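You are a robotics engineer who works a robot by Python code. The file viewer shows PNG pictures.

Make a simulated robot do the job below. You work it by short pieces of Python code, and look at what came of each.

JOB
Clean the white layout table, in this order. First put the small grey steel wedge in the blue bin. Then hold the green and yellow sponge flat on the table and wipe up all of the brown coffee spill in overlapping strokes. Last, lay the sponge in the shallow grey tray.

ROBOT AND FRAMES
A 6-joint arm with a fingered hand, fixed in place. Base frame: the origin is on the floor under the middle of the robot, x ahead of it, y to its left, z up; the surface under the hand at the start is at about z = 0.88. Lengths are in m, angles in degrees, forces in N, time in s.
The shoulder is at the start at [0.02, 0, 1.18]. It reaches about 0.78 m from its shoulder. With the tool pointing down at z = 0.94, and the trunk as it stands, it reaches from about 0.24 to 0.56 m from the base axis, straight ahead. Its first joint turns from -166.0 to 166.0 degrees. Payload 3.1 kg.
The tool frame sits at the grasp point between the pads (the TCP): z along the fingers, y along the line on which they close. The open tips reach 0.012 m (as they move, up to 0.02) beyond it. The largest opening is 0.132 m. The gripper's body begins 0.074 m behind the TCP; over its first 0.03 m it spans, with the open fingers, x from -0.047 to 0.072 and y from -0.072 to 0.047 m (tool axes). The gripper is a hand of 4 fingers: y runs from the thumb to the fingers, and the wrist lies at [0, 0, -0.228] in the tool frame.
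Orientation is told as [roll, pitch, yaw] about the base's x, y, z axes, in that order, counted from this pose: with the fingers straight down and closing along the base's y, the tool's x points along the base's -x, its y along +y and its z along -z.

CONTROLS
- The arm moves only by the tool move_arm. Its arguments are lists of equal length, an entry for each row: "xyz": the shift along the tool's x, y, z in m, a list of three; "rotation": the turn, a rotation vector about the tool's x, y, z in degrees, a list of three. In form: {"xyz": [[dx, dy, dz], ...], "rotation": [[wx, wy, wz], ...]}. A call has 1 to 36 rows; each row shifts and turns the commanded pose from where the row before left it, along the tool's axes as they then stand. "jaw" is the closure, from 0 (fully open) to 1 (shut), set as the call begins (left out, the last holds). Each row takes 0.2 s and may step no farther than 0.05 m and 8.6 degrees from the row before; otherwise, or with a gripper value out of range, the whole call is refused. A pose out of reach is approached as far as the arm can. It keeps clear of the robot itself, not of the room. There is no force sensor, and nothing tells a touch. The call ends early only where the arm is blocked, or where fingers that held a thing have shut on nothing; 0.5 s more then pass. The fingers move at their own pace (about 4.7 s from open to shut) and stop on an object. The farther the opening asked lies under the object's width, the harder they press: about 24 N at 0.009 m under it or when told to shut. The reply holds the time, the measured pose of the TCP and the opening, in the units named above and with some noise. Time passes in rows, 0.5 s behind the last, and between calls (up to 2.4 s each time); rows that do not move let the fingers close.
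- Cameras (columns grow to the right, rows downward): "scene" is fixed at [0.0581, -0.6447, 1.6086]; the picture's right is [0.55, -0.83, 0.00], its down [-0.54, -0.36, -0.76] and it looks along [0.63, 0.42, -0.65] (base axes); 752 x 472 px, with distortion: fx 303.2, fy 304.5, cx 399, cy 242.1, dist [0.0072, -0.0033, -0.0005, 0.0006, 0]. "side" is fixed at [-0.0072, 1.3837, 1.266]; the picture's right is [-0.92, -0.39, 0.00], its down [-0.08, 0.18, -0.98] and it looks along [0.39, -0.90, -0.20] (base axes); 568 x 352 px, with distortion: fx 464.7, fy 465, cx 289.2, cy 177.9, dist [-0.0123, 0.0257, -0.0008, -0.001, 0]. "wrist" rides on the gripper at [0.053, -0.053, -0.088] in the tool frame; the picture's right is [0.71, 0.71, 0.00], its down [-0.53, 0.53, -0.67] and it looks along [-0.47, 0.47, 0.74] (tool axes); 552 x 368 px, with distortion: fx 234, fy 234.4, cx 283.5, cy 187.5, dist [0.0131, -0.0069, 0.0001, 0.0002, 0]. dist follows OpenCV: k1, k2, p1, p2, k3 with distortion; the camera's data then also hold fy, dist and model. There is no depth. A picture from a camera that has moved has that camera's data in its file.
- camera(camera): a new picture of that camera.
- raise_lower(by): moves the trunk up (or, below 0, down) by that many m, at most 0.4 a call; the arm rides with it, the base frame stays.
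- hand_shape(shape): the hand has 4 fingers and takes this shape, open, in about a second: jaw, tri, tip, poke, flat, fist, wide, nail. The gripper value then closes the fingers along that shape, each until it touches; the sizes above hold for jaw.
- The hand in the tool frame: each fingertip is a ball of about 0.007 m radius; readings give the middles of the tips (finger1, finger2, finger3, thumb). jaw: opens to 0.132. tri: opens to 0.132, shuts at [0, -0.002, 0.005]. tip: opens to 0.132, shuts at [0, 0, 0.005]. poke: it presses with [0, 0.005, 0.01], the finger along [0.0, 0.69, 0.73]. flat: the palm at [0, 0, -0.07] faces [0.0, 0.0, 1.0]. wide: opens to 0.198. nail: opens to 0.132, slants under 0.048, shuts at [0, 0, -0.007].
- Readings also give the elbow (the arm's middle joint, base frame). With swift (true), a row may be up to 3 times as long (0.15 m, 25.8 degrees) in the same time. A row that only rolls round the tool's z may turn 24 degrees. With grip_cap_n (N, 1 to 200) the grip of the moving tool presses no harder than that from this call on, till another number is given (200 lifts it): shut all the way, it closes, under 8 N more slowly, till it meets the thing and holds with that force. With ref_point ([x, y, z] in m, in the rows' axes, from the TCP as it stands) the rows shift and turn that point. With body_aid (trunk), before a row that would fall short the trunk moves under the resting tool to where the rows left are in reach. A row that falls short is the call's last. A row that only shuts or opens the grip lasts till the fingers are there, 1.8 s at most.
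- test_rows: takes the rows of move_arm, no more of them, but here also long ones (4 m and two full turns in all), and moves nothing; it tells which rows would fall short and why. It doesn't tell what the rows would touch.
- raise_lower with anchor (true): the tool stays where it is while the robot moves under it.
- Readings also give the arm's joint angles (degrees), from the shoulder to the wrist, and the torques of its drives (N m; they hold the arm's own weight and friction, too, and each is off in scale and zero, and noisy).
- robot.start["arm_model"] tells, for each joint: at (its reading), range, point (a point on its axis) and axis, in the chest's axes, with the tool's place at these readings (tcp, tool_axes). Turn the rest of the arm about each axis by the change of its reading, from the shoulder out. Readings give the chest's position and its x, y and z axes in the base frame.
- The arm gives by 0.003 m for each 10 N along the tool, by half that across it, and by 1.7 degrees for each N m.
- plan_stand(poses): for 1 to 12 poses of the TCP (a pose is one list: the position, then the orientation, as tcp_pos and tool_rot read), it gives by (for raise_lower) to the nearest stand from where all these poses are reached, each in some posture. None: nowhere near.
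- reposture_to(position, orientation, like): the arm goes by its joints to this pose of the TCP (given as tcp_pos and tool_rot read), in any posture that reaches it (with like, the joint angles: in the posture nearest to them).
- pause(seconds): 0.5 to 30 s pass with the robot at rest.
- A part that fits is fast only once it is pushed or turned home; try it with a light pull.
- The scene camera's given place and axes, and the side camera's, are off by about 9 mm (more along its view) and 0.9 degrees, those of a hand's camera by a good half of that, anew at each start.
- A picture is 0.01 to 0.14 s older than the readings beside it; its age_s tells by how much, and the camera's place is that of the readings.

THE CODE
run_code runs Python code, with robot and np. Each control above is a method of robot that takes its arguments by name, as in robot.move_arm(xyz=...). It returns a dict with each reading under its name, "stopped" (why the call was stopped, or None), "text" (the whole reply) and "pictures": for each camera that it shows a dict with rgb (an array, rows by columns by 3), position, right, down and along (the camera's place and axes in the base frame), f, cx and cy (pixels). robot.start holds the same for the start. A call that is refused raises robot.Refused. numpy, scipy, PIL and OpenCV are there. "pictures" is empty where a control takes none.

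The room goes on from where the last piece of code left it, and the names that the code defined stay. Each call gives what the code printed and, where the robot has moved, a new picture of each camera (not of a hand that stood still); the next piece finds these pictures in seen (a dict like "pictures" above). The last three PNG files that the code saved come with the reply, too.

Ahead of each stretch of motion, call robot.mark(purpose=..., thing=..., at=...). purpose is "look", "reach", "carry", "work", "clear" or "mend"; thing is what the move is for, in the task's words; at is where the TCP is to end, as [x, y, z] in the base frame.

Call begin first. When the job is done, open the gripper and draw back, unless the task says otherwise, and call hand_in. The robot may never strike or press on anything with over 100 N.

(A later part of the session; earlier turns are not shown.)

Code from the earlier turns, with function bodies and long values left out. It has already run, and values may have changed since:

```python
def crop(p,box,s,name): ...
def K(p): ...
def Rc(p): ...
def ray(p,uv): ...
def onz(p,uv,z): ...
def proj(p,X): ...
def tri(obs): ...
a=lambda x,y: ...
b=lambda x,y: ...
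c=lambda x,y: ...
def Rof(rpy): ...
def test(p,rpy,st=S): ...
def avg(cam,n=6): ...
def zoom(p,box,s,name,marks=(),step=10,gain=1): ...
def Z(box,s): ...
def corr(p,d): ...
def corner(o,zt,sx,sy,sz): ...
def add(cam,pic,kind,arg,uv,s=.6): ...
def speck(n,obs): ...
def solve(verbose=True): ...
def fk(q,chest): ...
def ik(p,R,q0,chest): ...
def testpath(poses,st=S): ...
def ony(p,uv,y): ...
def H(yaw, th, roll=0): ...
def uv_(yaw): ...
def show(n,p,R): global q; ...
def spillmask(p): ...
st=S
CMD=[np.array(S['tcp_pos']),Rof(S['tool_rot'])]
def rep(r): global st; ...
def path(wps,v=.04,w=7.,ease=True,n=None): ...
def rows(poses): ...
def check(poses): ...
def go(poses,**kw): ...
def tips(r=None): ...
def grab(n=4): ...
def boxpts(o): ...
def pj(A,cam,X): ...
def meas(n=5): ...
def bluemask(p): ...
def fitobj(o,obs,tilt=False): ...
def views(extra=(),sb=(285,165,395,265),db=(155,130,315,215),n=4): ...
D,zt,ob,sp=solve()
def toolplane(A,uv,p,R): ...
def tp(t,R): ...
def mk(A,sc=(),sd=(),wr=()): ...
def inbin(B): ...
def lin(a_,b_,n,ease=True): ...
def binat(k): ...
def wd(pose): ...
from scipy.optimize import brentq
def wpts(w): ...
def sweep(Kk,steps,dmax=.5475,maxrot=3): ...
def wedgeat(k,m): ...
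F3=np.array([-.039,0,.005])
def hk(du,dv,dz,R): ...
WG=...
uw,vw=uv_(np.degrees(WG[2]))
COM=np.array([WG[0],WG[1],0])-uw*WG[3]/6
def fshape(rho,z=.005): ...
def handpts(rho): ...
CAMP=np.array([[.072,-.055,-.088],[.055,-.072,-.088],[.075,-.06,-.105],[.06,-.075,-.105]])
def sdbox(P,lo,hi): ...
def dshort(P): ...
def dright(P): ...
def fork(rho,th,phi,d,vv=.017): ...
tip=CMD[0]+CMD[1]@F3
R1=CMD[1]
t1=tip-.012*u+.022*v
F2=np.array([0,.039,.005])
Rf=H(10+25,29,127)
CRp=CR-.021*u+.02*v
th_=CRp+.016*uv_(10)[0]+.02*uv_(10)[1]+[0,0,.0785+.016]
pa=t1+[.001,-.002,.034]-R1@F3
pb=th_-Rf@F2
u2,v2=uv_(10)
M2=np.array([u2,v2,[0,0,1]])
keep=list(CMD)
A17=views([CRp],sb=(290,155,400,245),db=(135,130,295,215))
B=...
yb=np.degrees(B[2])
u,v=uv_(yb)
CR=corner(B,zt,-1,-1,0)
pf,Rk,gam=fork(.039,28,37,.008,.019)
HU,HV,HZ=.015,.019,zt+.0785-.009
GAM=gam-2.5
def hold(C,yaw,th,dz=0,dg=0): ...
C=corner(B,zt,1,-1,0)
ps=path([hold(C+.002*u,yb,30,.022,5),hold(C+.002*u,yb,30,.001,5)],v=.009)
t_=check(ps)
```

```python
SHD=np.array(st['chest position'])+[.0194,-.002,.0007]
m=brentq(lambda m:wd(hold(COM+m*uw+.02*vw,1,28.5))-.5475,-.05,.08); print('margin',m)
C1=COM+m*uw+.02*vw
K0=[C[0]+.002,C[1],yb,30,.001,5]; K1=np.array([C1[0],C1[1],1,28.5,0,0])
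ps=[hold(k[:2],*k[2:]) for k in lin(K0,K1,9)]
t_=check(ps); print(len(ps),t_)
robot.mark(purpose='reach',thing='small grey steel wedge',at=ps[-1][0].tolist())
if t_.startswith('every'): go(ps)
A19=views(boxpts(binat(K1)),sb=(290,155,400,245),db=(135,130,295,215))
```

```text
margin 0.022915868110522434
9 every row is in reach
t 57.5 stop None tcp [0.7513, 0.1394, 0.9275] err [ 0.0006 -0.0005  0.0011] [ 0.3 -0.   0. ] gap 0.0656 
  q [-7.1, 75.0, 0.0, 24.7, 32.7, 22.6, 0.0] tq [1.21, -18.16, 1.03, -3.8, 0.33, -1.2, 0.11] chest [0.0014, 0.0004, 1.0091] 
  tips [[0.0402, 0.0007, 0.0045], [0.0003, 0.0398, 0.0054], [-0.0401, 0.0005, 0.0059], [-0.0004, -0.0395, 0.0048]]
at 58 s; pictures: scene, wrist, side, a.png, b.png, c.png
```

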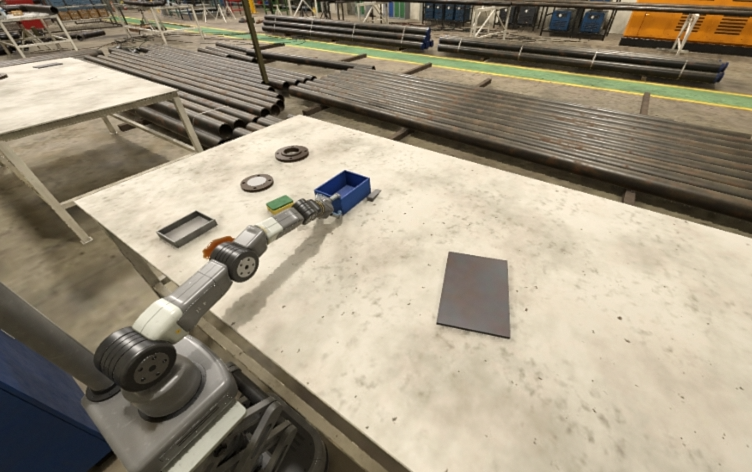

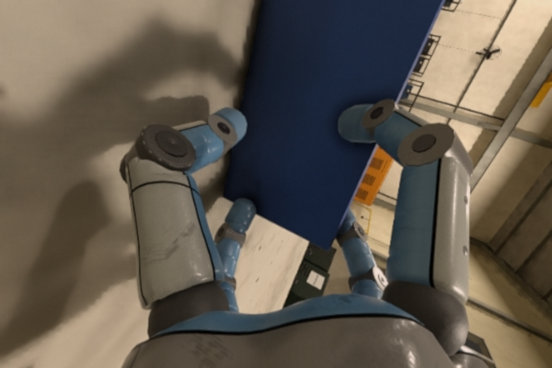

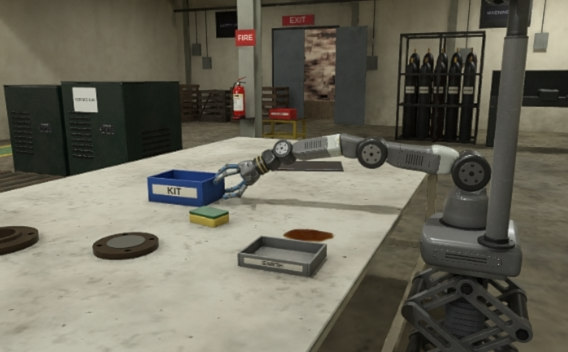

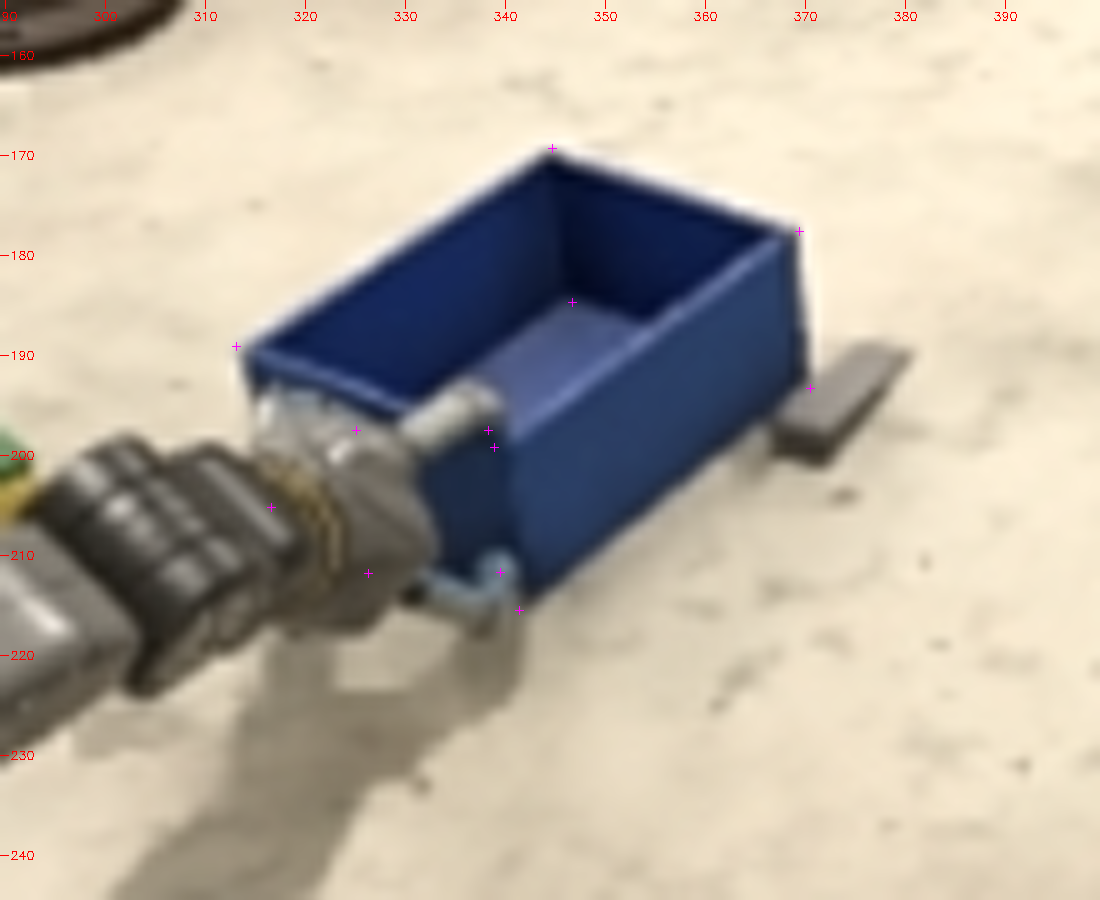

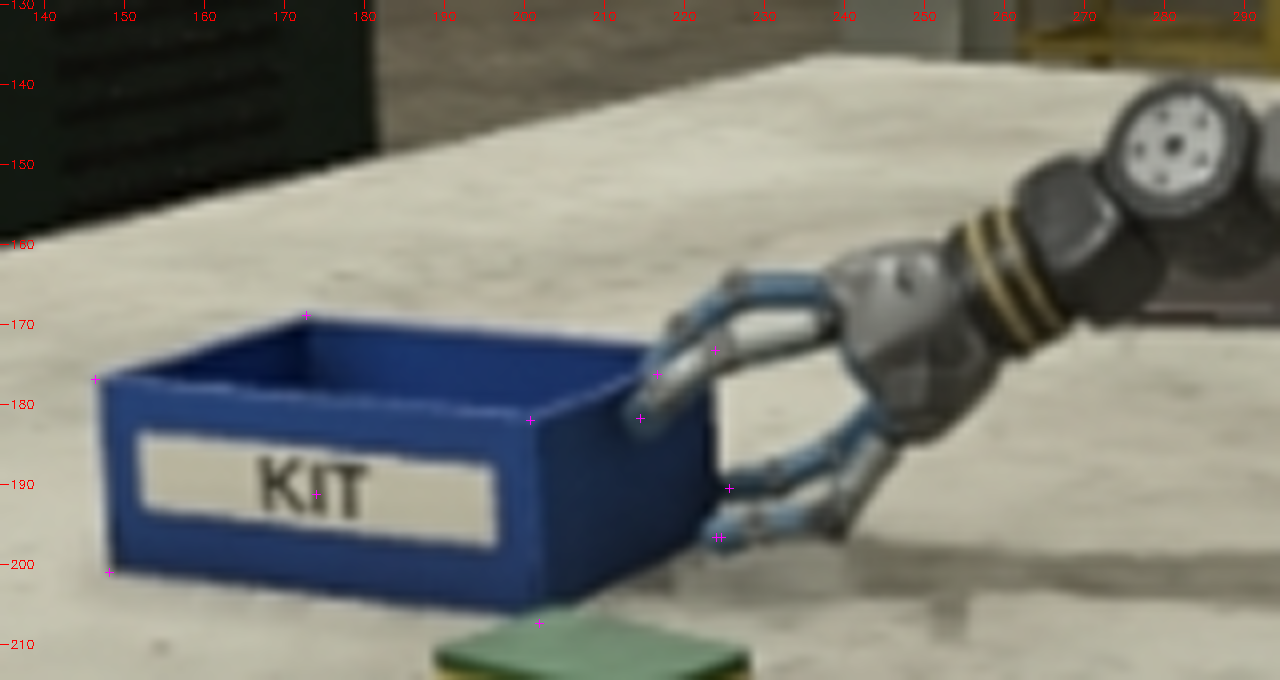

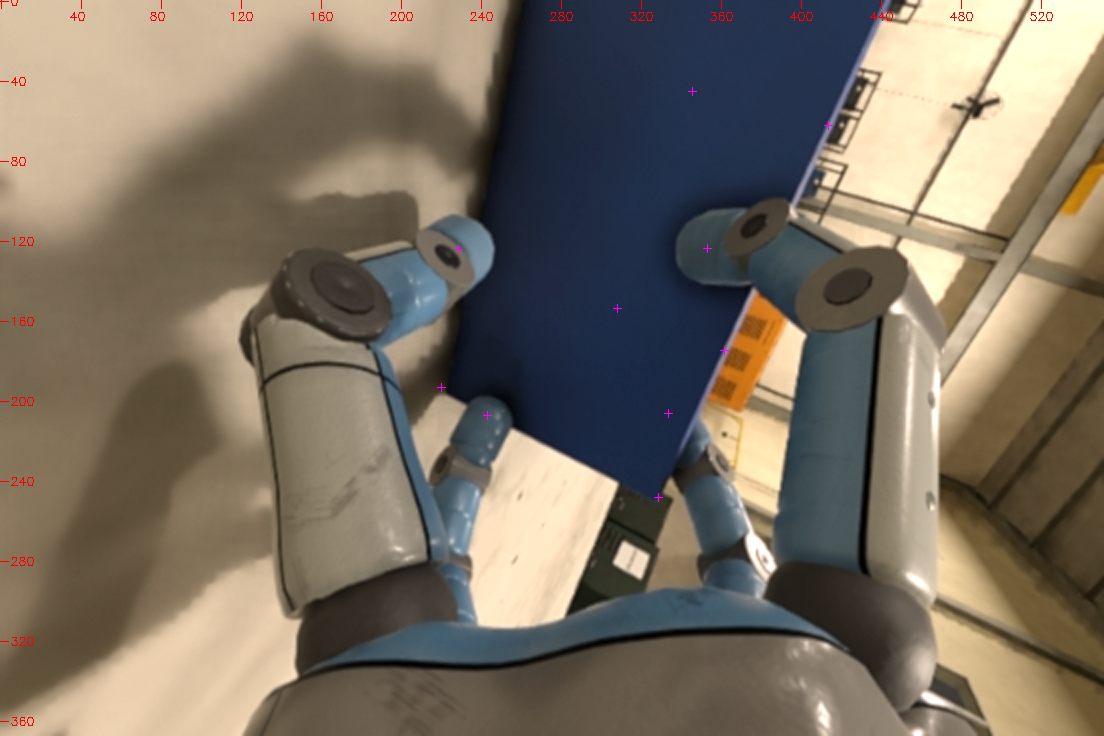

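```python
ks=sweep(K1,[(.004,0)]+[(.006,4)]*7,maxrot=.6); print(ks[-1])
ps=[hold(k[:2],*k[2:]) for k in ks]
t_=check(ps); print(len(ps),t_,wd(ps[-1]))
robot.mark(purpose='work',thing='small grey steel wedge',at=ps[-1][0].tolist())
if t_.startswith('every'): go(ps); K1=ks[-1]
A20=views(boxpts(binat(K1))+wpts(wedgeat(K1,.023)),sb=(300,155,410,245),db=(135,130,295,215))
```

```text
[ 0.9572  0.063  -3.8    28.5     0.      0.    ]
8 every row is in reach 0.5403087183684675
t 59.6 stop None tcp [0.7498, 0.1124, 0.9268] err [-0.0004  0.0008  0.0004] [-0.   0.1  0.5] gap 0.0657 
  q [-5.9, 70.3, 0.0, 34.0, 32.0, 17.2, 1.2] tq [2.58, -17.05, 1.06, -3.26, -0.01, -1.09, 0.29] chest [0.0016, 0.0005, 1.0092] 
  tips [[0.0402, 0.0007, 0.0045], [0.0003, 0.0398, 0.0054], [-0.0401, 0.0005, 0.0059], [-0.0004, -0.0395, 0.0048]]
at 60 s; pictures: scene, wrist, side, a.png, b.png, c.png
```

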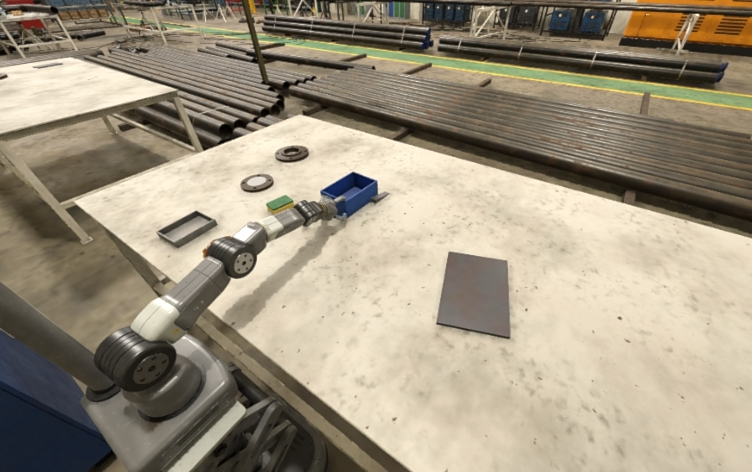

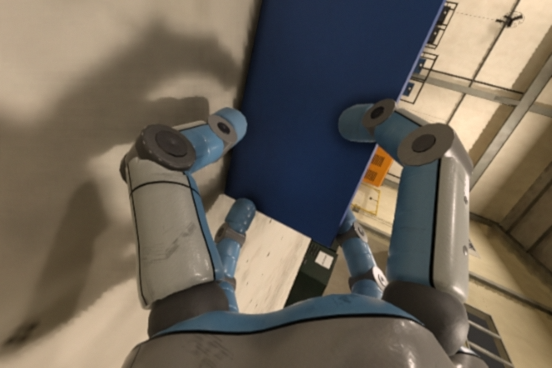

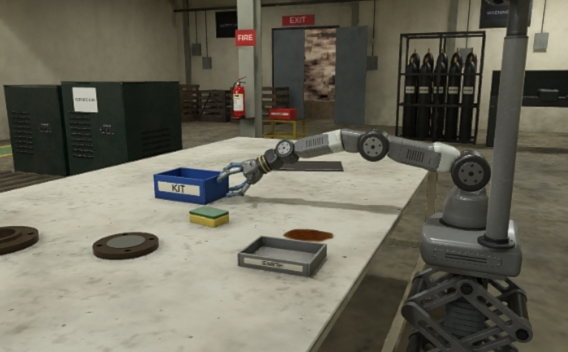

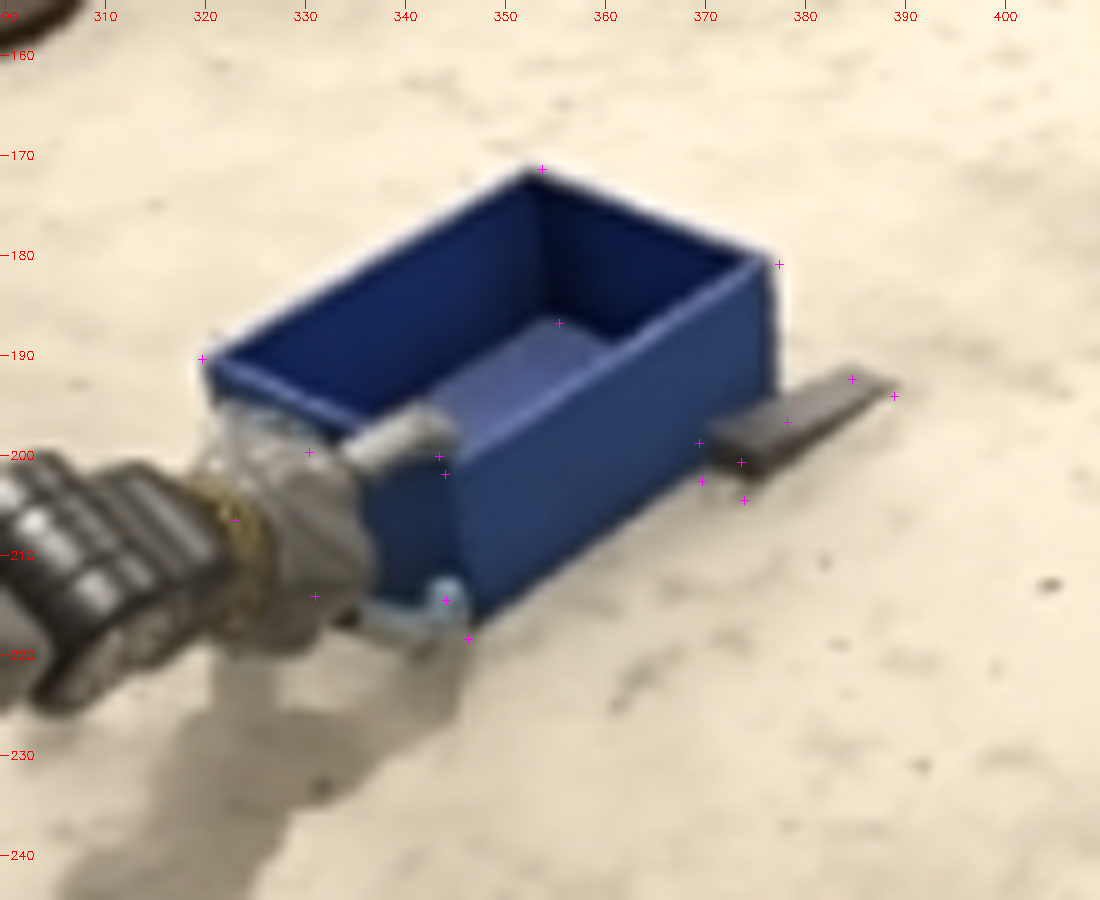

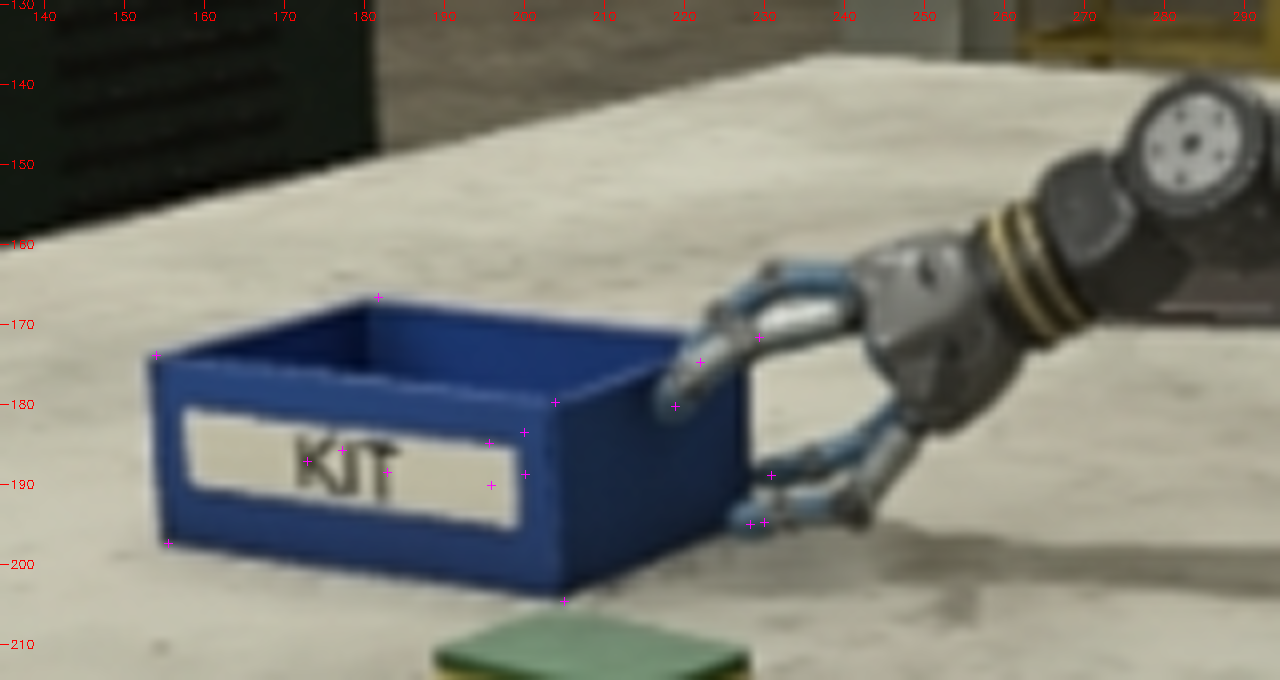

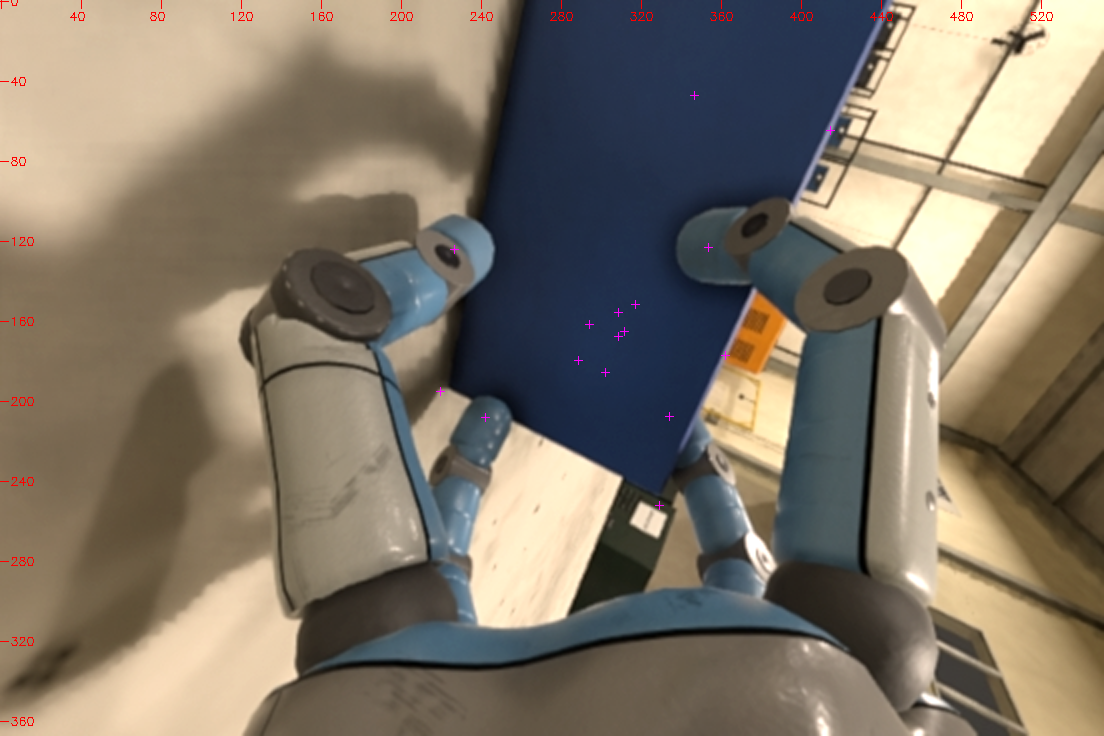

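```python
ks=sweep(K1,[(.005,0),(.008,0)]+[(.009,8)]*8,maxrot=2.5); print(ks[-1])
ps=[hold(k[:2],*k[2:]) for k in ks]
t_=check(ps); print(len(ps),t_,wd(ps[-1]))
robot.mark(purpose='work',thing='small grey steel wedge',at=ps[-1][0].tolist())
if t_.startswith('every'): go(ps); K1=ks[-1]
A21=views(boxpts(binat(K1))+wpts(wedgeat(K1,.023)),sb=(305,155,415,245),db=(135,130,295,215))
```

```text
[  0.9257  -0.015  -25.4986  28.5      0.       0.    ]
10 every row is in reach 0.5474999999999995
t 62.2 stop None tcp [0.7521, 0.1072, 0.9274] err [0.0008 0.0005 0.001 ] [-0.1  0.1  0.5] gap 0.0653 
  q [-13.3, 75.9, 0.0, 22.8, -39.1, 26.7, 82.3] tq [2.08, -15.72, 1.06, -3.22, -0.05, 0.27, 0.24] chest [0.0013, 0.0006, 1.0092] 
  tips [[0.039, 0.0, 0.0037], [0.0003, 0.0392, 0.005], [-0.0401, 0.0005, 0.0059], [-0.0004, -0.0395, 0.0048]]
at 62 s; pictures: scene, wrist, side, a.png, b.png, c.png
```

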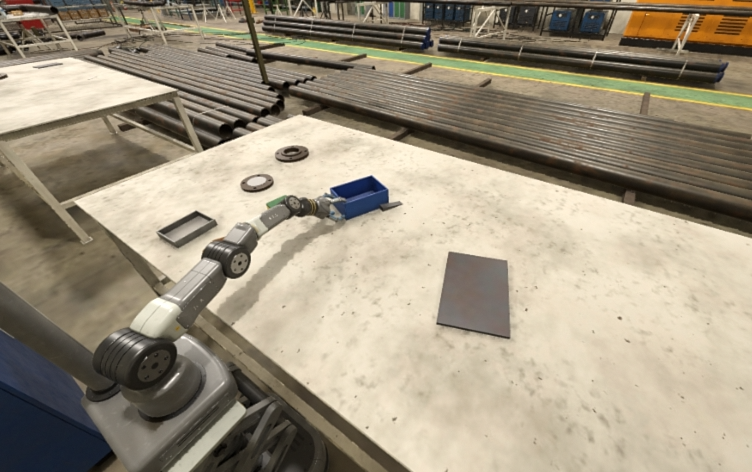

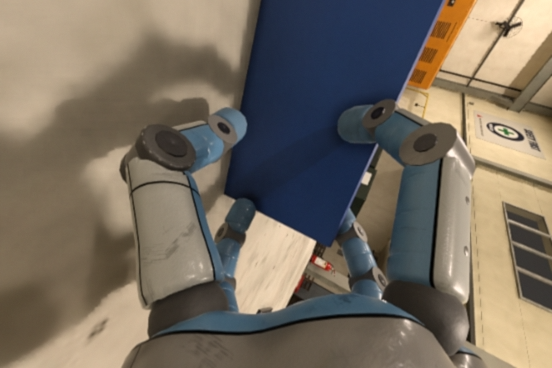

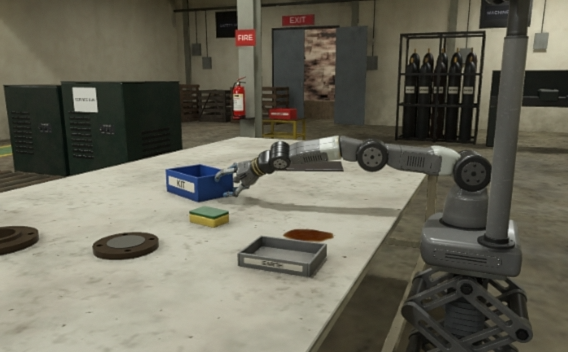

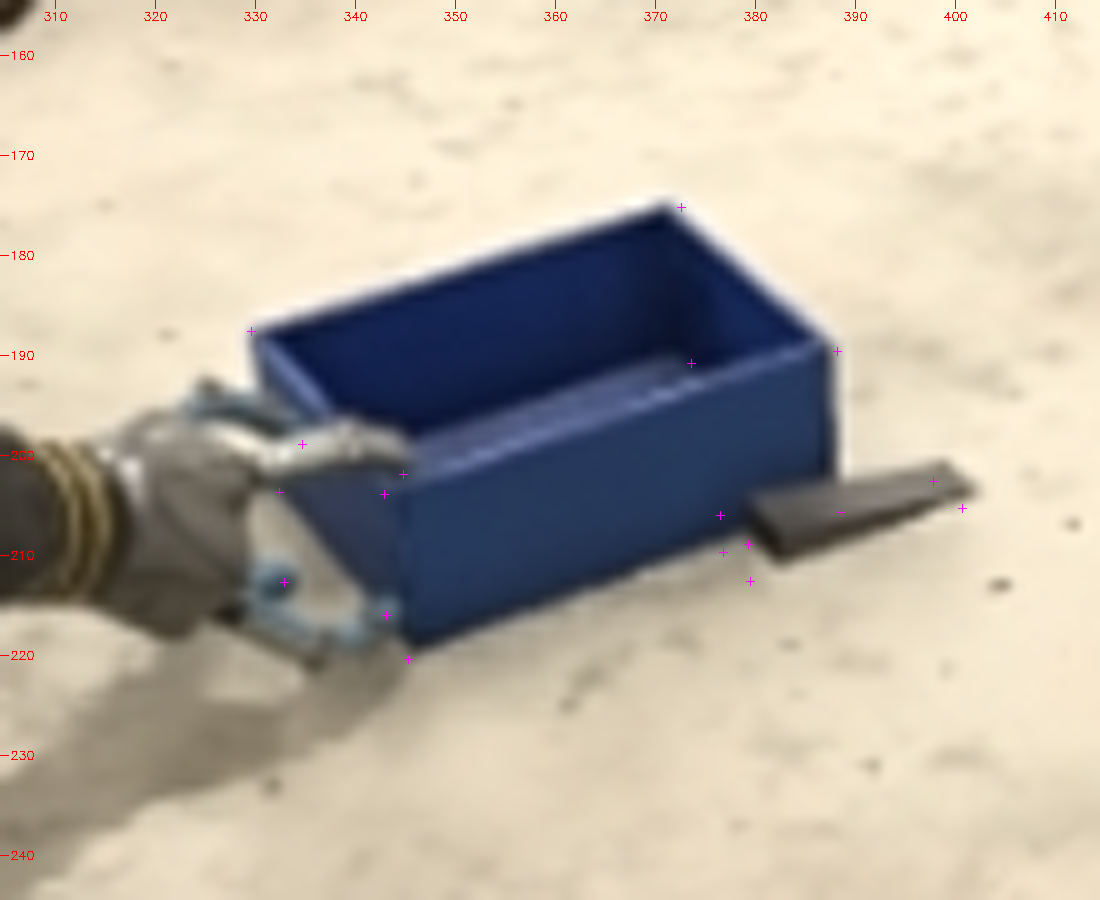

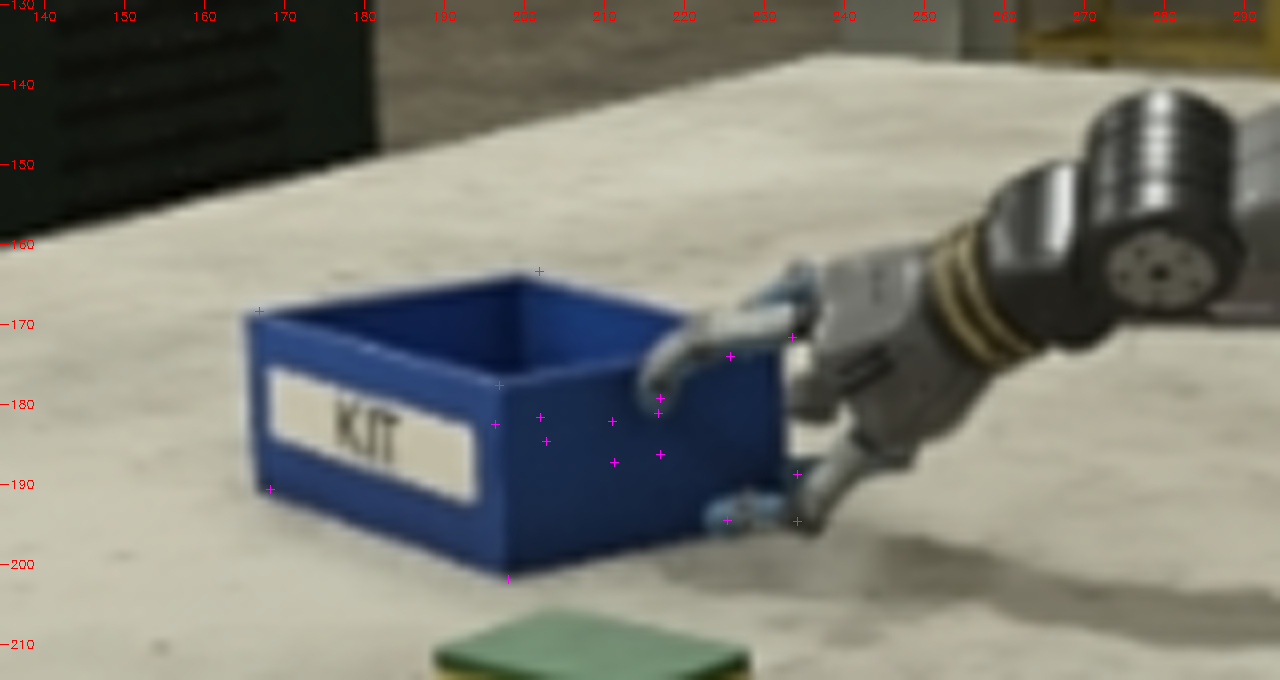

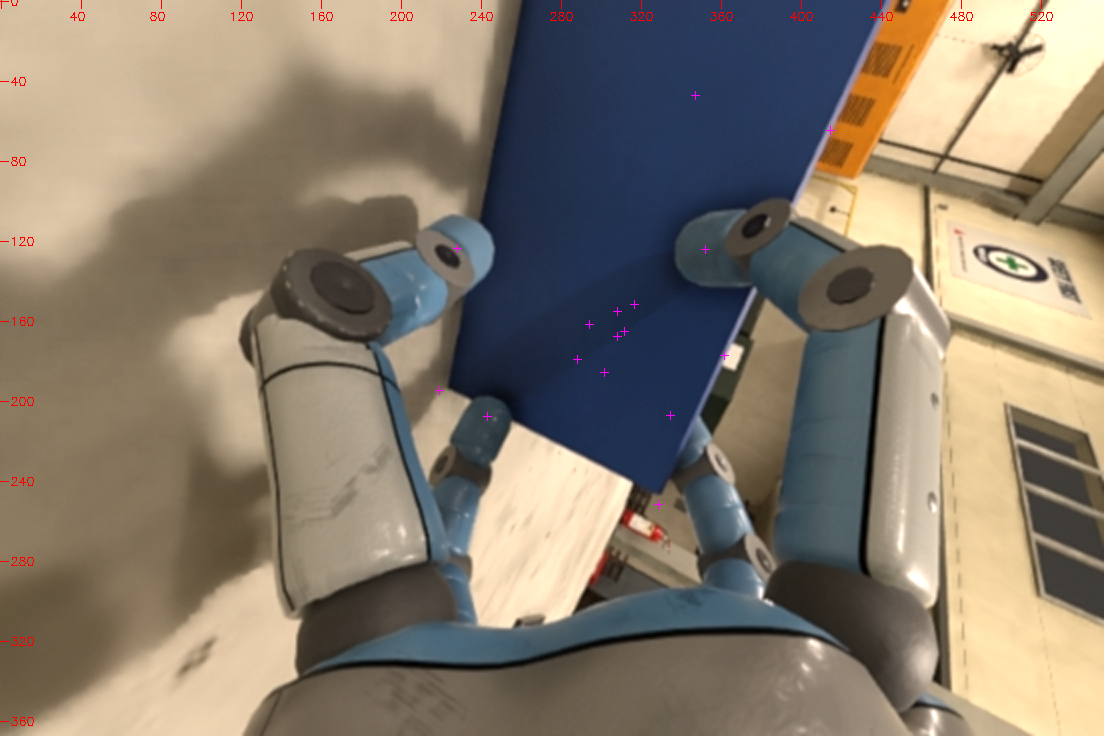

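```python
z1=Z((305,155),10)
B=fitobj(B,mk(A21,[((1,-1,1),(834,343)),((1,1,1),(670,198)),((-1,-1,0),(413,653)),((-1,1,1),(247,333))],
 [((1,-1,1),(522,274)),((1,1,1),(243,316)),((1,1,0),(255,492)),((-1,1,0),(508,580)),((-1,1,1),(500,386))]))
WG=fitobj(WG,mk(A21,[((1,1,0),(948,459)),((1,-1,0),(982,490)),((-1,-1,0),(778,567)),((-1,1,0),(746,532)),((-1,1,1),(744,497))]))
def margin():
    global COM,uw,vw
    uw,vw=uv_(np.degrees(WG[2])); COM=np.array([WG[0],WG[1],0])-uw*WG[3]/6; C=corner(B,zt,1,-1,0)
    print('margin',((C-COM)@uw).round(4),((C-COM)@vw).round(4),'COM',COM,'r',np.linalg.norm((COM-SHD)[:2]).round(3))
margin()
ks=sweep(K1,[(.005,-3)]+[(.01,-3)]*4,maxrot=0)
ks+=sweep(ks[-1],[(-.007,0)],maxrot=0)
u,v=uv_(K1[2]); e_=brentq(lambda e:wd(hold(ks[-1][:2]+e*u[:2],*ks[-1][2:]))-.5475,0,.1); print(e_)
ks+=sweep(ks[-1],[(e_/2,-90)]*2,maxrot=0)
ks+=sweep(ks[-1],[(.005,0)]+[(.01,-3)]*4,maxrot=1)
ps=[hold(k[:2],*k[2:]) for k in ks]
t_=check(ps); print(len(ps),t_,wd(ps[-1]),ks[-1])
robot.mark(purpose='work',thing='small grey steel wedge',at=ps[-1][0].tolist())
if t_.startswith('every'): go(ps); K1=ks[-1]
A22=views(boxpts(binat(K1))+wpts(wedgeat(K1,.03)),sb=(305,165,415,255),db=(135,130,295,215))
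```

```text
fit [0.8682 0.094 ] yaw -23.6  res [-0.  -0.4 -0.   0.5  0.2  0.4 -0.1 -0.3 -0.2 -0.1  0.3 -0.3  0.1  0.3 -0.   0.3 -0.2  0. ]
fit [ 0.932  -0.0225] yaw -23.3  res [ 0.3  0.3 -0.2 -0.5 -0.3 -0.6  0.1  0.6  0.1  0.2]
margin 0.0115 0.0124 COM [ 0.9163 -0.0157  0.    ] r 0.896
0.025968534635102115
13 every row is in reach 0.5404604912679728 [  0.916   -0.1022 -30.3032  28.5      0.       0.    ]
t 65.1 stop None tcp [0.7525, 0.0346, 0.9268] err [0.     0.001  0.0004] [-0.1  0.1  0.7] gap 0.0654 
  q [-7.4, 69.8, 0.0, 35.1, -47.4, 21.2, 90.8] tq [2.55, -16.26, 1.08, -3.64, -0.15, 0.39, 0.32] chest [0.0015, 0.0005, 1.0092] 
  tips [[0.0398, -0.001, 0.004], [0.0, 0.0402, 0.0061], [-0.0401, 0.0005, 0.0059], [-0.0004, -0.0395, 0.0048]]
at 65 s; pictures: scene, wrist, side, a.png, b.png, c.png
```

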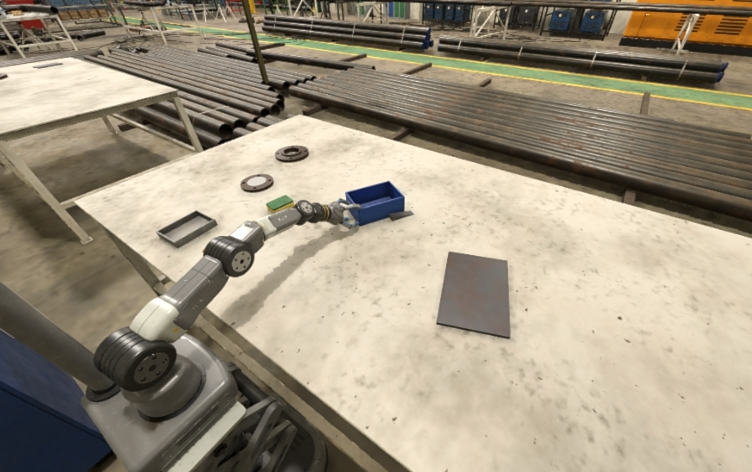

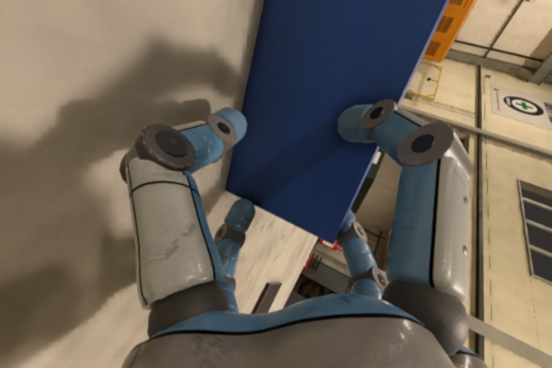

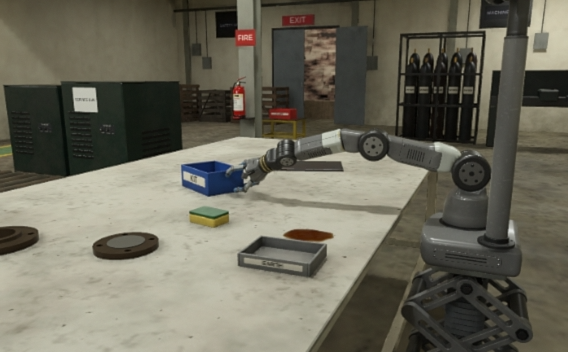

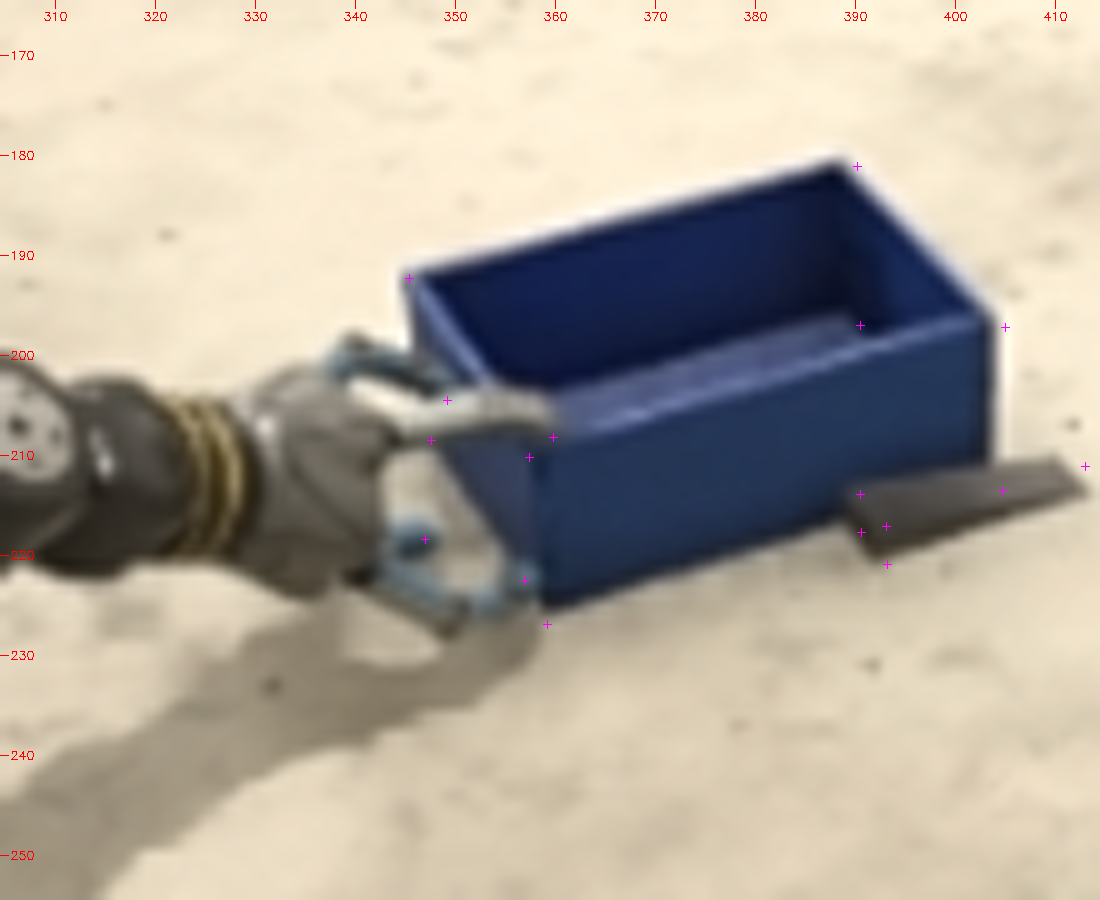

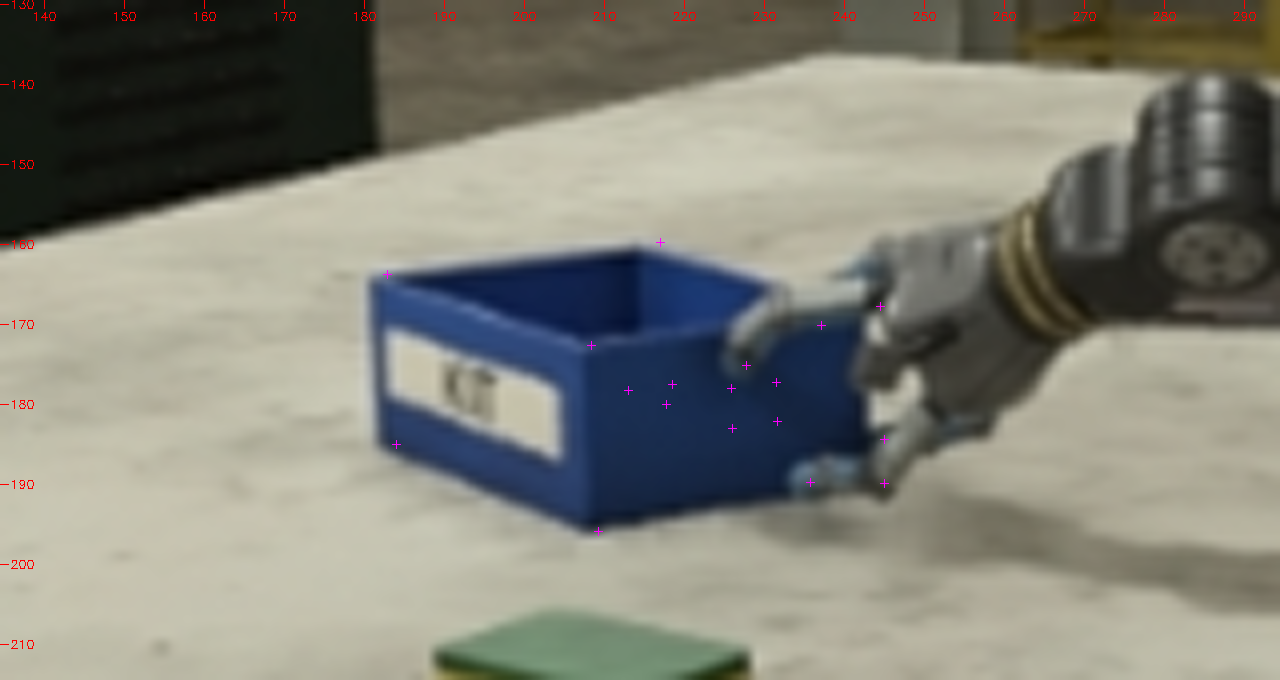

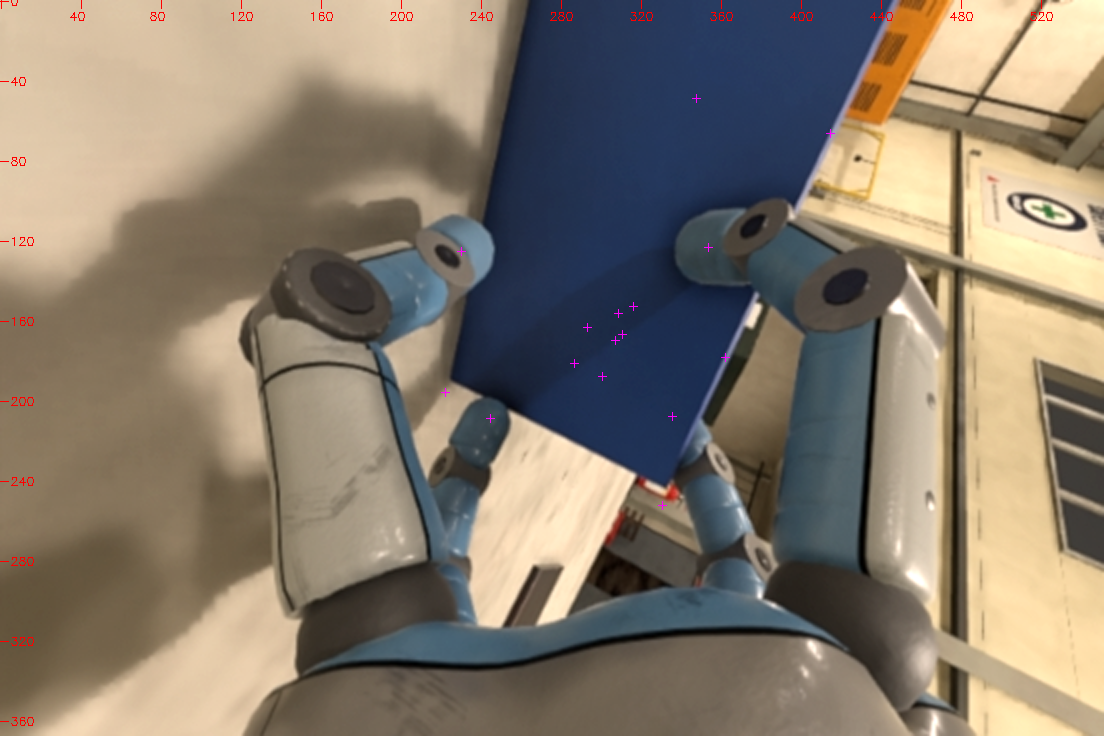

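```python
z1=Z((305,165),10)
B=fitobj(B,mk(A22,[((1,-1,1),(997,316)),((1,1,1),(842,155)),((-1,-1,0),(545,613)),((-1,1,1),(403,273))],
 [((1,-1,1),(637,244)),((1,1,1),(368,277)),((1,1,0),(377,447)),((-1,1,0),(590,534)),((-1,1,1),(583,350))]))
WG=fitobj(WG,mk(A22,[((1,1,0),(1061,453)),((1,-1,0),(1094,492)),((-1,-1,0),(874,563)),((-1,1,0),(845,527)),((-1,1,1),(843,490))]))
margin()
ks=sweep(K1,[(.007,0)],maxrot=2)
while ks[-1][0]>.58:
    ks+=sweep(ks[-1],[(.015,0)],maxrot=min(4,ks[-1][2]+95),dmax=.546)
ch=np.array(st['chest position']); q=np.array(st['joint angles'])
for k in ks[::2]: show(k[:3].round(3),*hold(k[:2],*k[2:]))
print(len(ks))
```

```text
fit [0.8688 0.0143] yaw -28.8  res [ 0.  -0.5  0.1  0.3  0.3  0.4 -0.4  0.1  0.4 -0.  -0.1  0.2 -0.   0.3 -0.1  0.2 -0.2 -0.4]
fit [ 0.8986 -0.0974] yaw -27.5  res [ 0.3  0.7 -0.2 -0.9 -0.2 -0.4 -0.   0.3  0.2  0.2]
margin 0.037 0.0142 COM [ 0.8835 -0.0895  0.    ] r 0.867
[  0.913  -0.108 -32.303] [0.7538 0.0332 0.9264] d 0.544 [ -8.  73.   0.  30. -48.  26.  92.] 0.0
[  0.896  -0.133 -37.35 ] [0.7502 0.0217 0.9264] d 0.546 [ -9.  74.   0.  26. -51.  31.  97.] 0.0
[  0.877  -0.157 -41.907] [0.7443 0.0093 0.9264] d 0.546 [ -9.  74.   0.  26. -55.  35. 102.] 0.0
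[  0.857  -0.179 -46.423] [ 0.7373 -0.0027  0.9264] d 0.546 [ -9.  74.   0.  26. -57.  38. 107.] 0.0
[  0.835  -0.199 -50.904] [ 0.7293 -0.0142  0.9264] d 0.546 [-10.  74.   0.  27. -59.  42. 111.] 0.0
[  0.811  -0.217 -55.354] [ 0.7203 -0.025   0.9264] d 0.546 [-10.  74.   0.  27. -61.  46. 114.] 0.0
[  0.786  -0.234 -59.777] [ 0.7104 -0.0351  0.9264] d 0.546 [-10.  74.   0.  27. -62.  50. 117.] 0.0
[  0.76   -0.248 -64.174] [ 0.6996 -0.0445  0.9264] d 0.546 [-10.  74.   0.  27. -63.  54. 120.] 0.0
[  0.733  -0.261 -68.548] [ 0.6881 -0.0531  0.9264] d 0.546 [-11.  74.   0.  27. -63.  58. 122.] 0.0
[  0.704  -0.271 -72.899] [ 0.6759 -0.0608  0.9264] d 0.546 [-11.  74.   0.  27. -63.  62. 124.] 0.0
[  0.676  -0.28  -77.228] [ 0.6631 -0.0675  0.9264] d 0.546 [-11.  74.   0.  27. -64.  66. 127.] 0.0
[  0.646  -0.286 -81.537] [ 0.6497 -0.0732  0.9264] d 0.546 [-11.  74.   0.  27. -63.  70. 129.] 0.0
[  0.616  -0.29  -85.824] [ 0.6358 -0.0779  0.9264] d 0.546 [-11.  74.   0.  27. -63.  74. 131.] 0.0
[  0.587  -0.291 -90.091] [ 0.6216 -0.0816  0.9264] d 0.546 [-12.  74.   0.  27. -63.  78. 133.] 0.0
28
at 65 s; pictures: none, as the robot has not moved
```

```python
ps=[hold(k[:2],*k[2:]) for k in ks[:15]]
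t_=check(ps); print(len(ps),t_)
robot.mark(purpose='work',thing='small grey steel wedge',at=ps[-1][0].tolist())
if t_.startswith('every'): go(ps); K1=ks[14]
A23=views(boxpts(binat(K1))+wpts(wedgeat(K1,.035)),sb=(330,190,460,290),db=(195,125,355,210))
```

```text
15 every row is in reach
t 68.6 stop None tcp [0.7007, -0.044, 0.9271] err [0.0011 0.0005 0.0007] [0.  0.3 0.4] gap 0.0652 
  q [-10.0, 73.9, 0.0, 26.6, -61.8, 53.8, 118.6] tq [2.22, -16.51, 1.07, -3.08, -0.34, 0.73, 0.25] chest [0.0017, 0.0004, 1.0092] 
  tips [[0.0395, 0.0001, 0.0066], [0.0, 0.0402, 0.0061], [-0.0401, 0.0005, 0.0059], [-0.0004, -0.0395, 0.0048]]
at 69 s; pictures: scene, wrist, side, a.png, b.png, c.png
```

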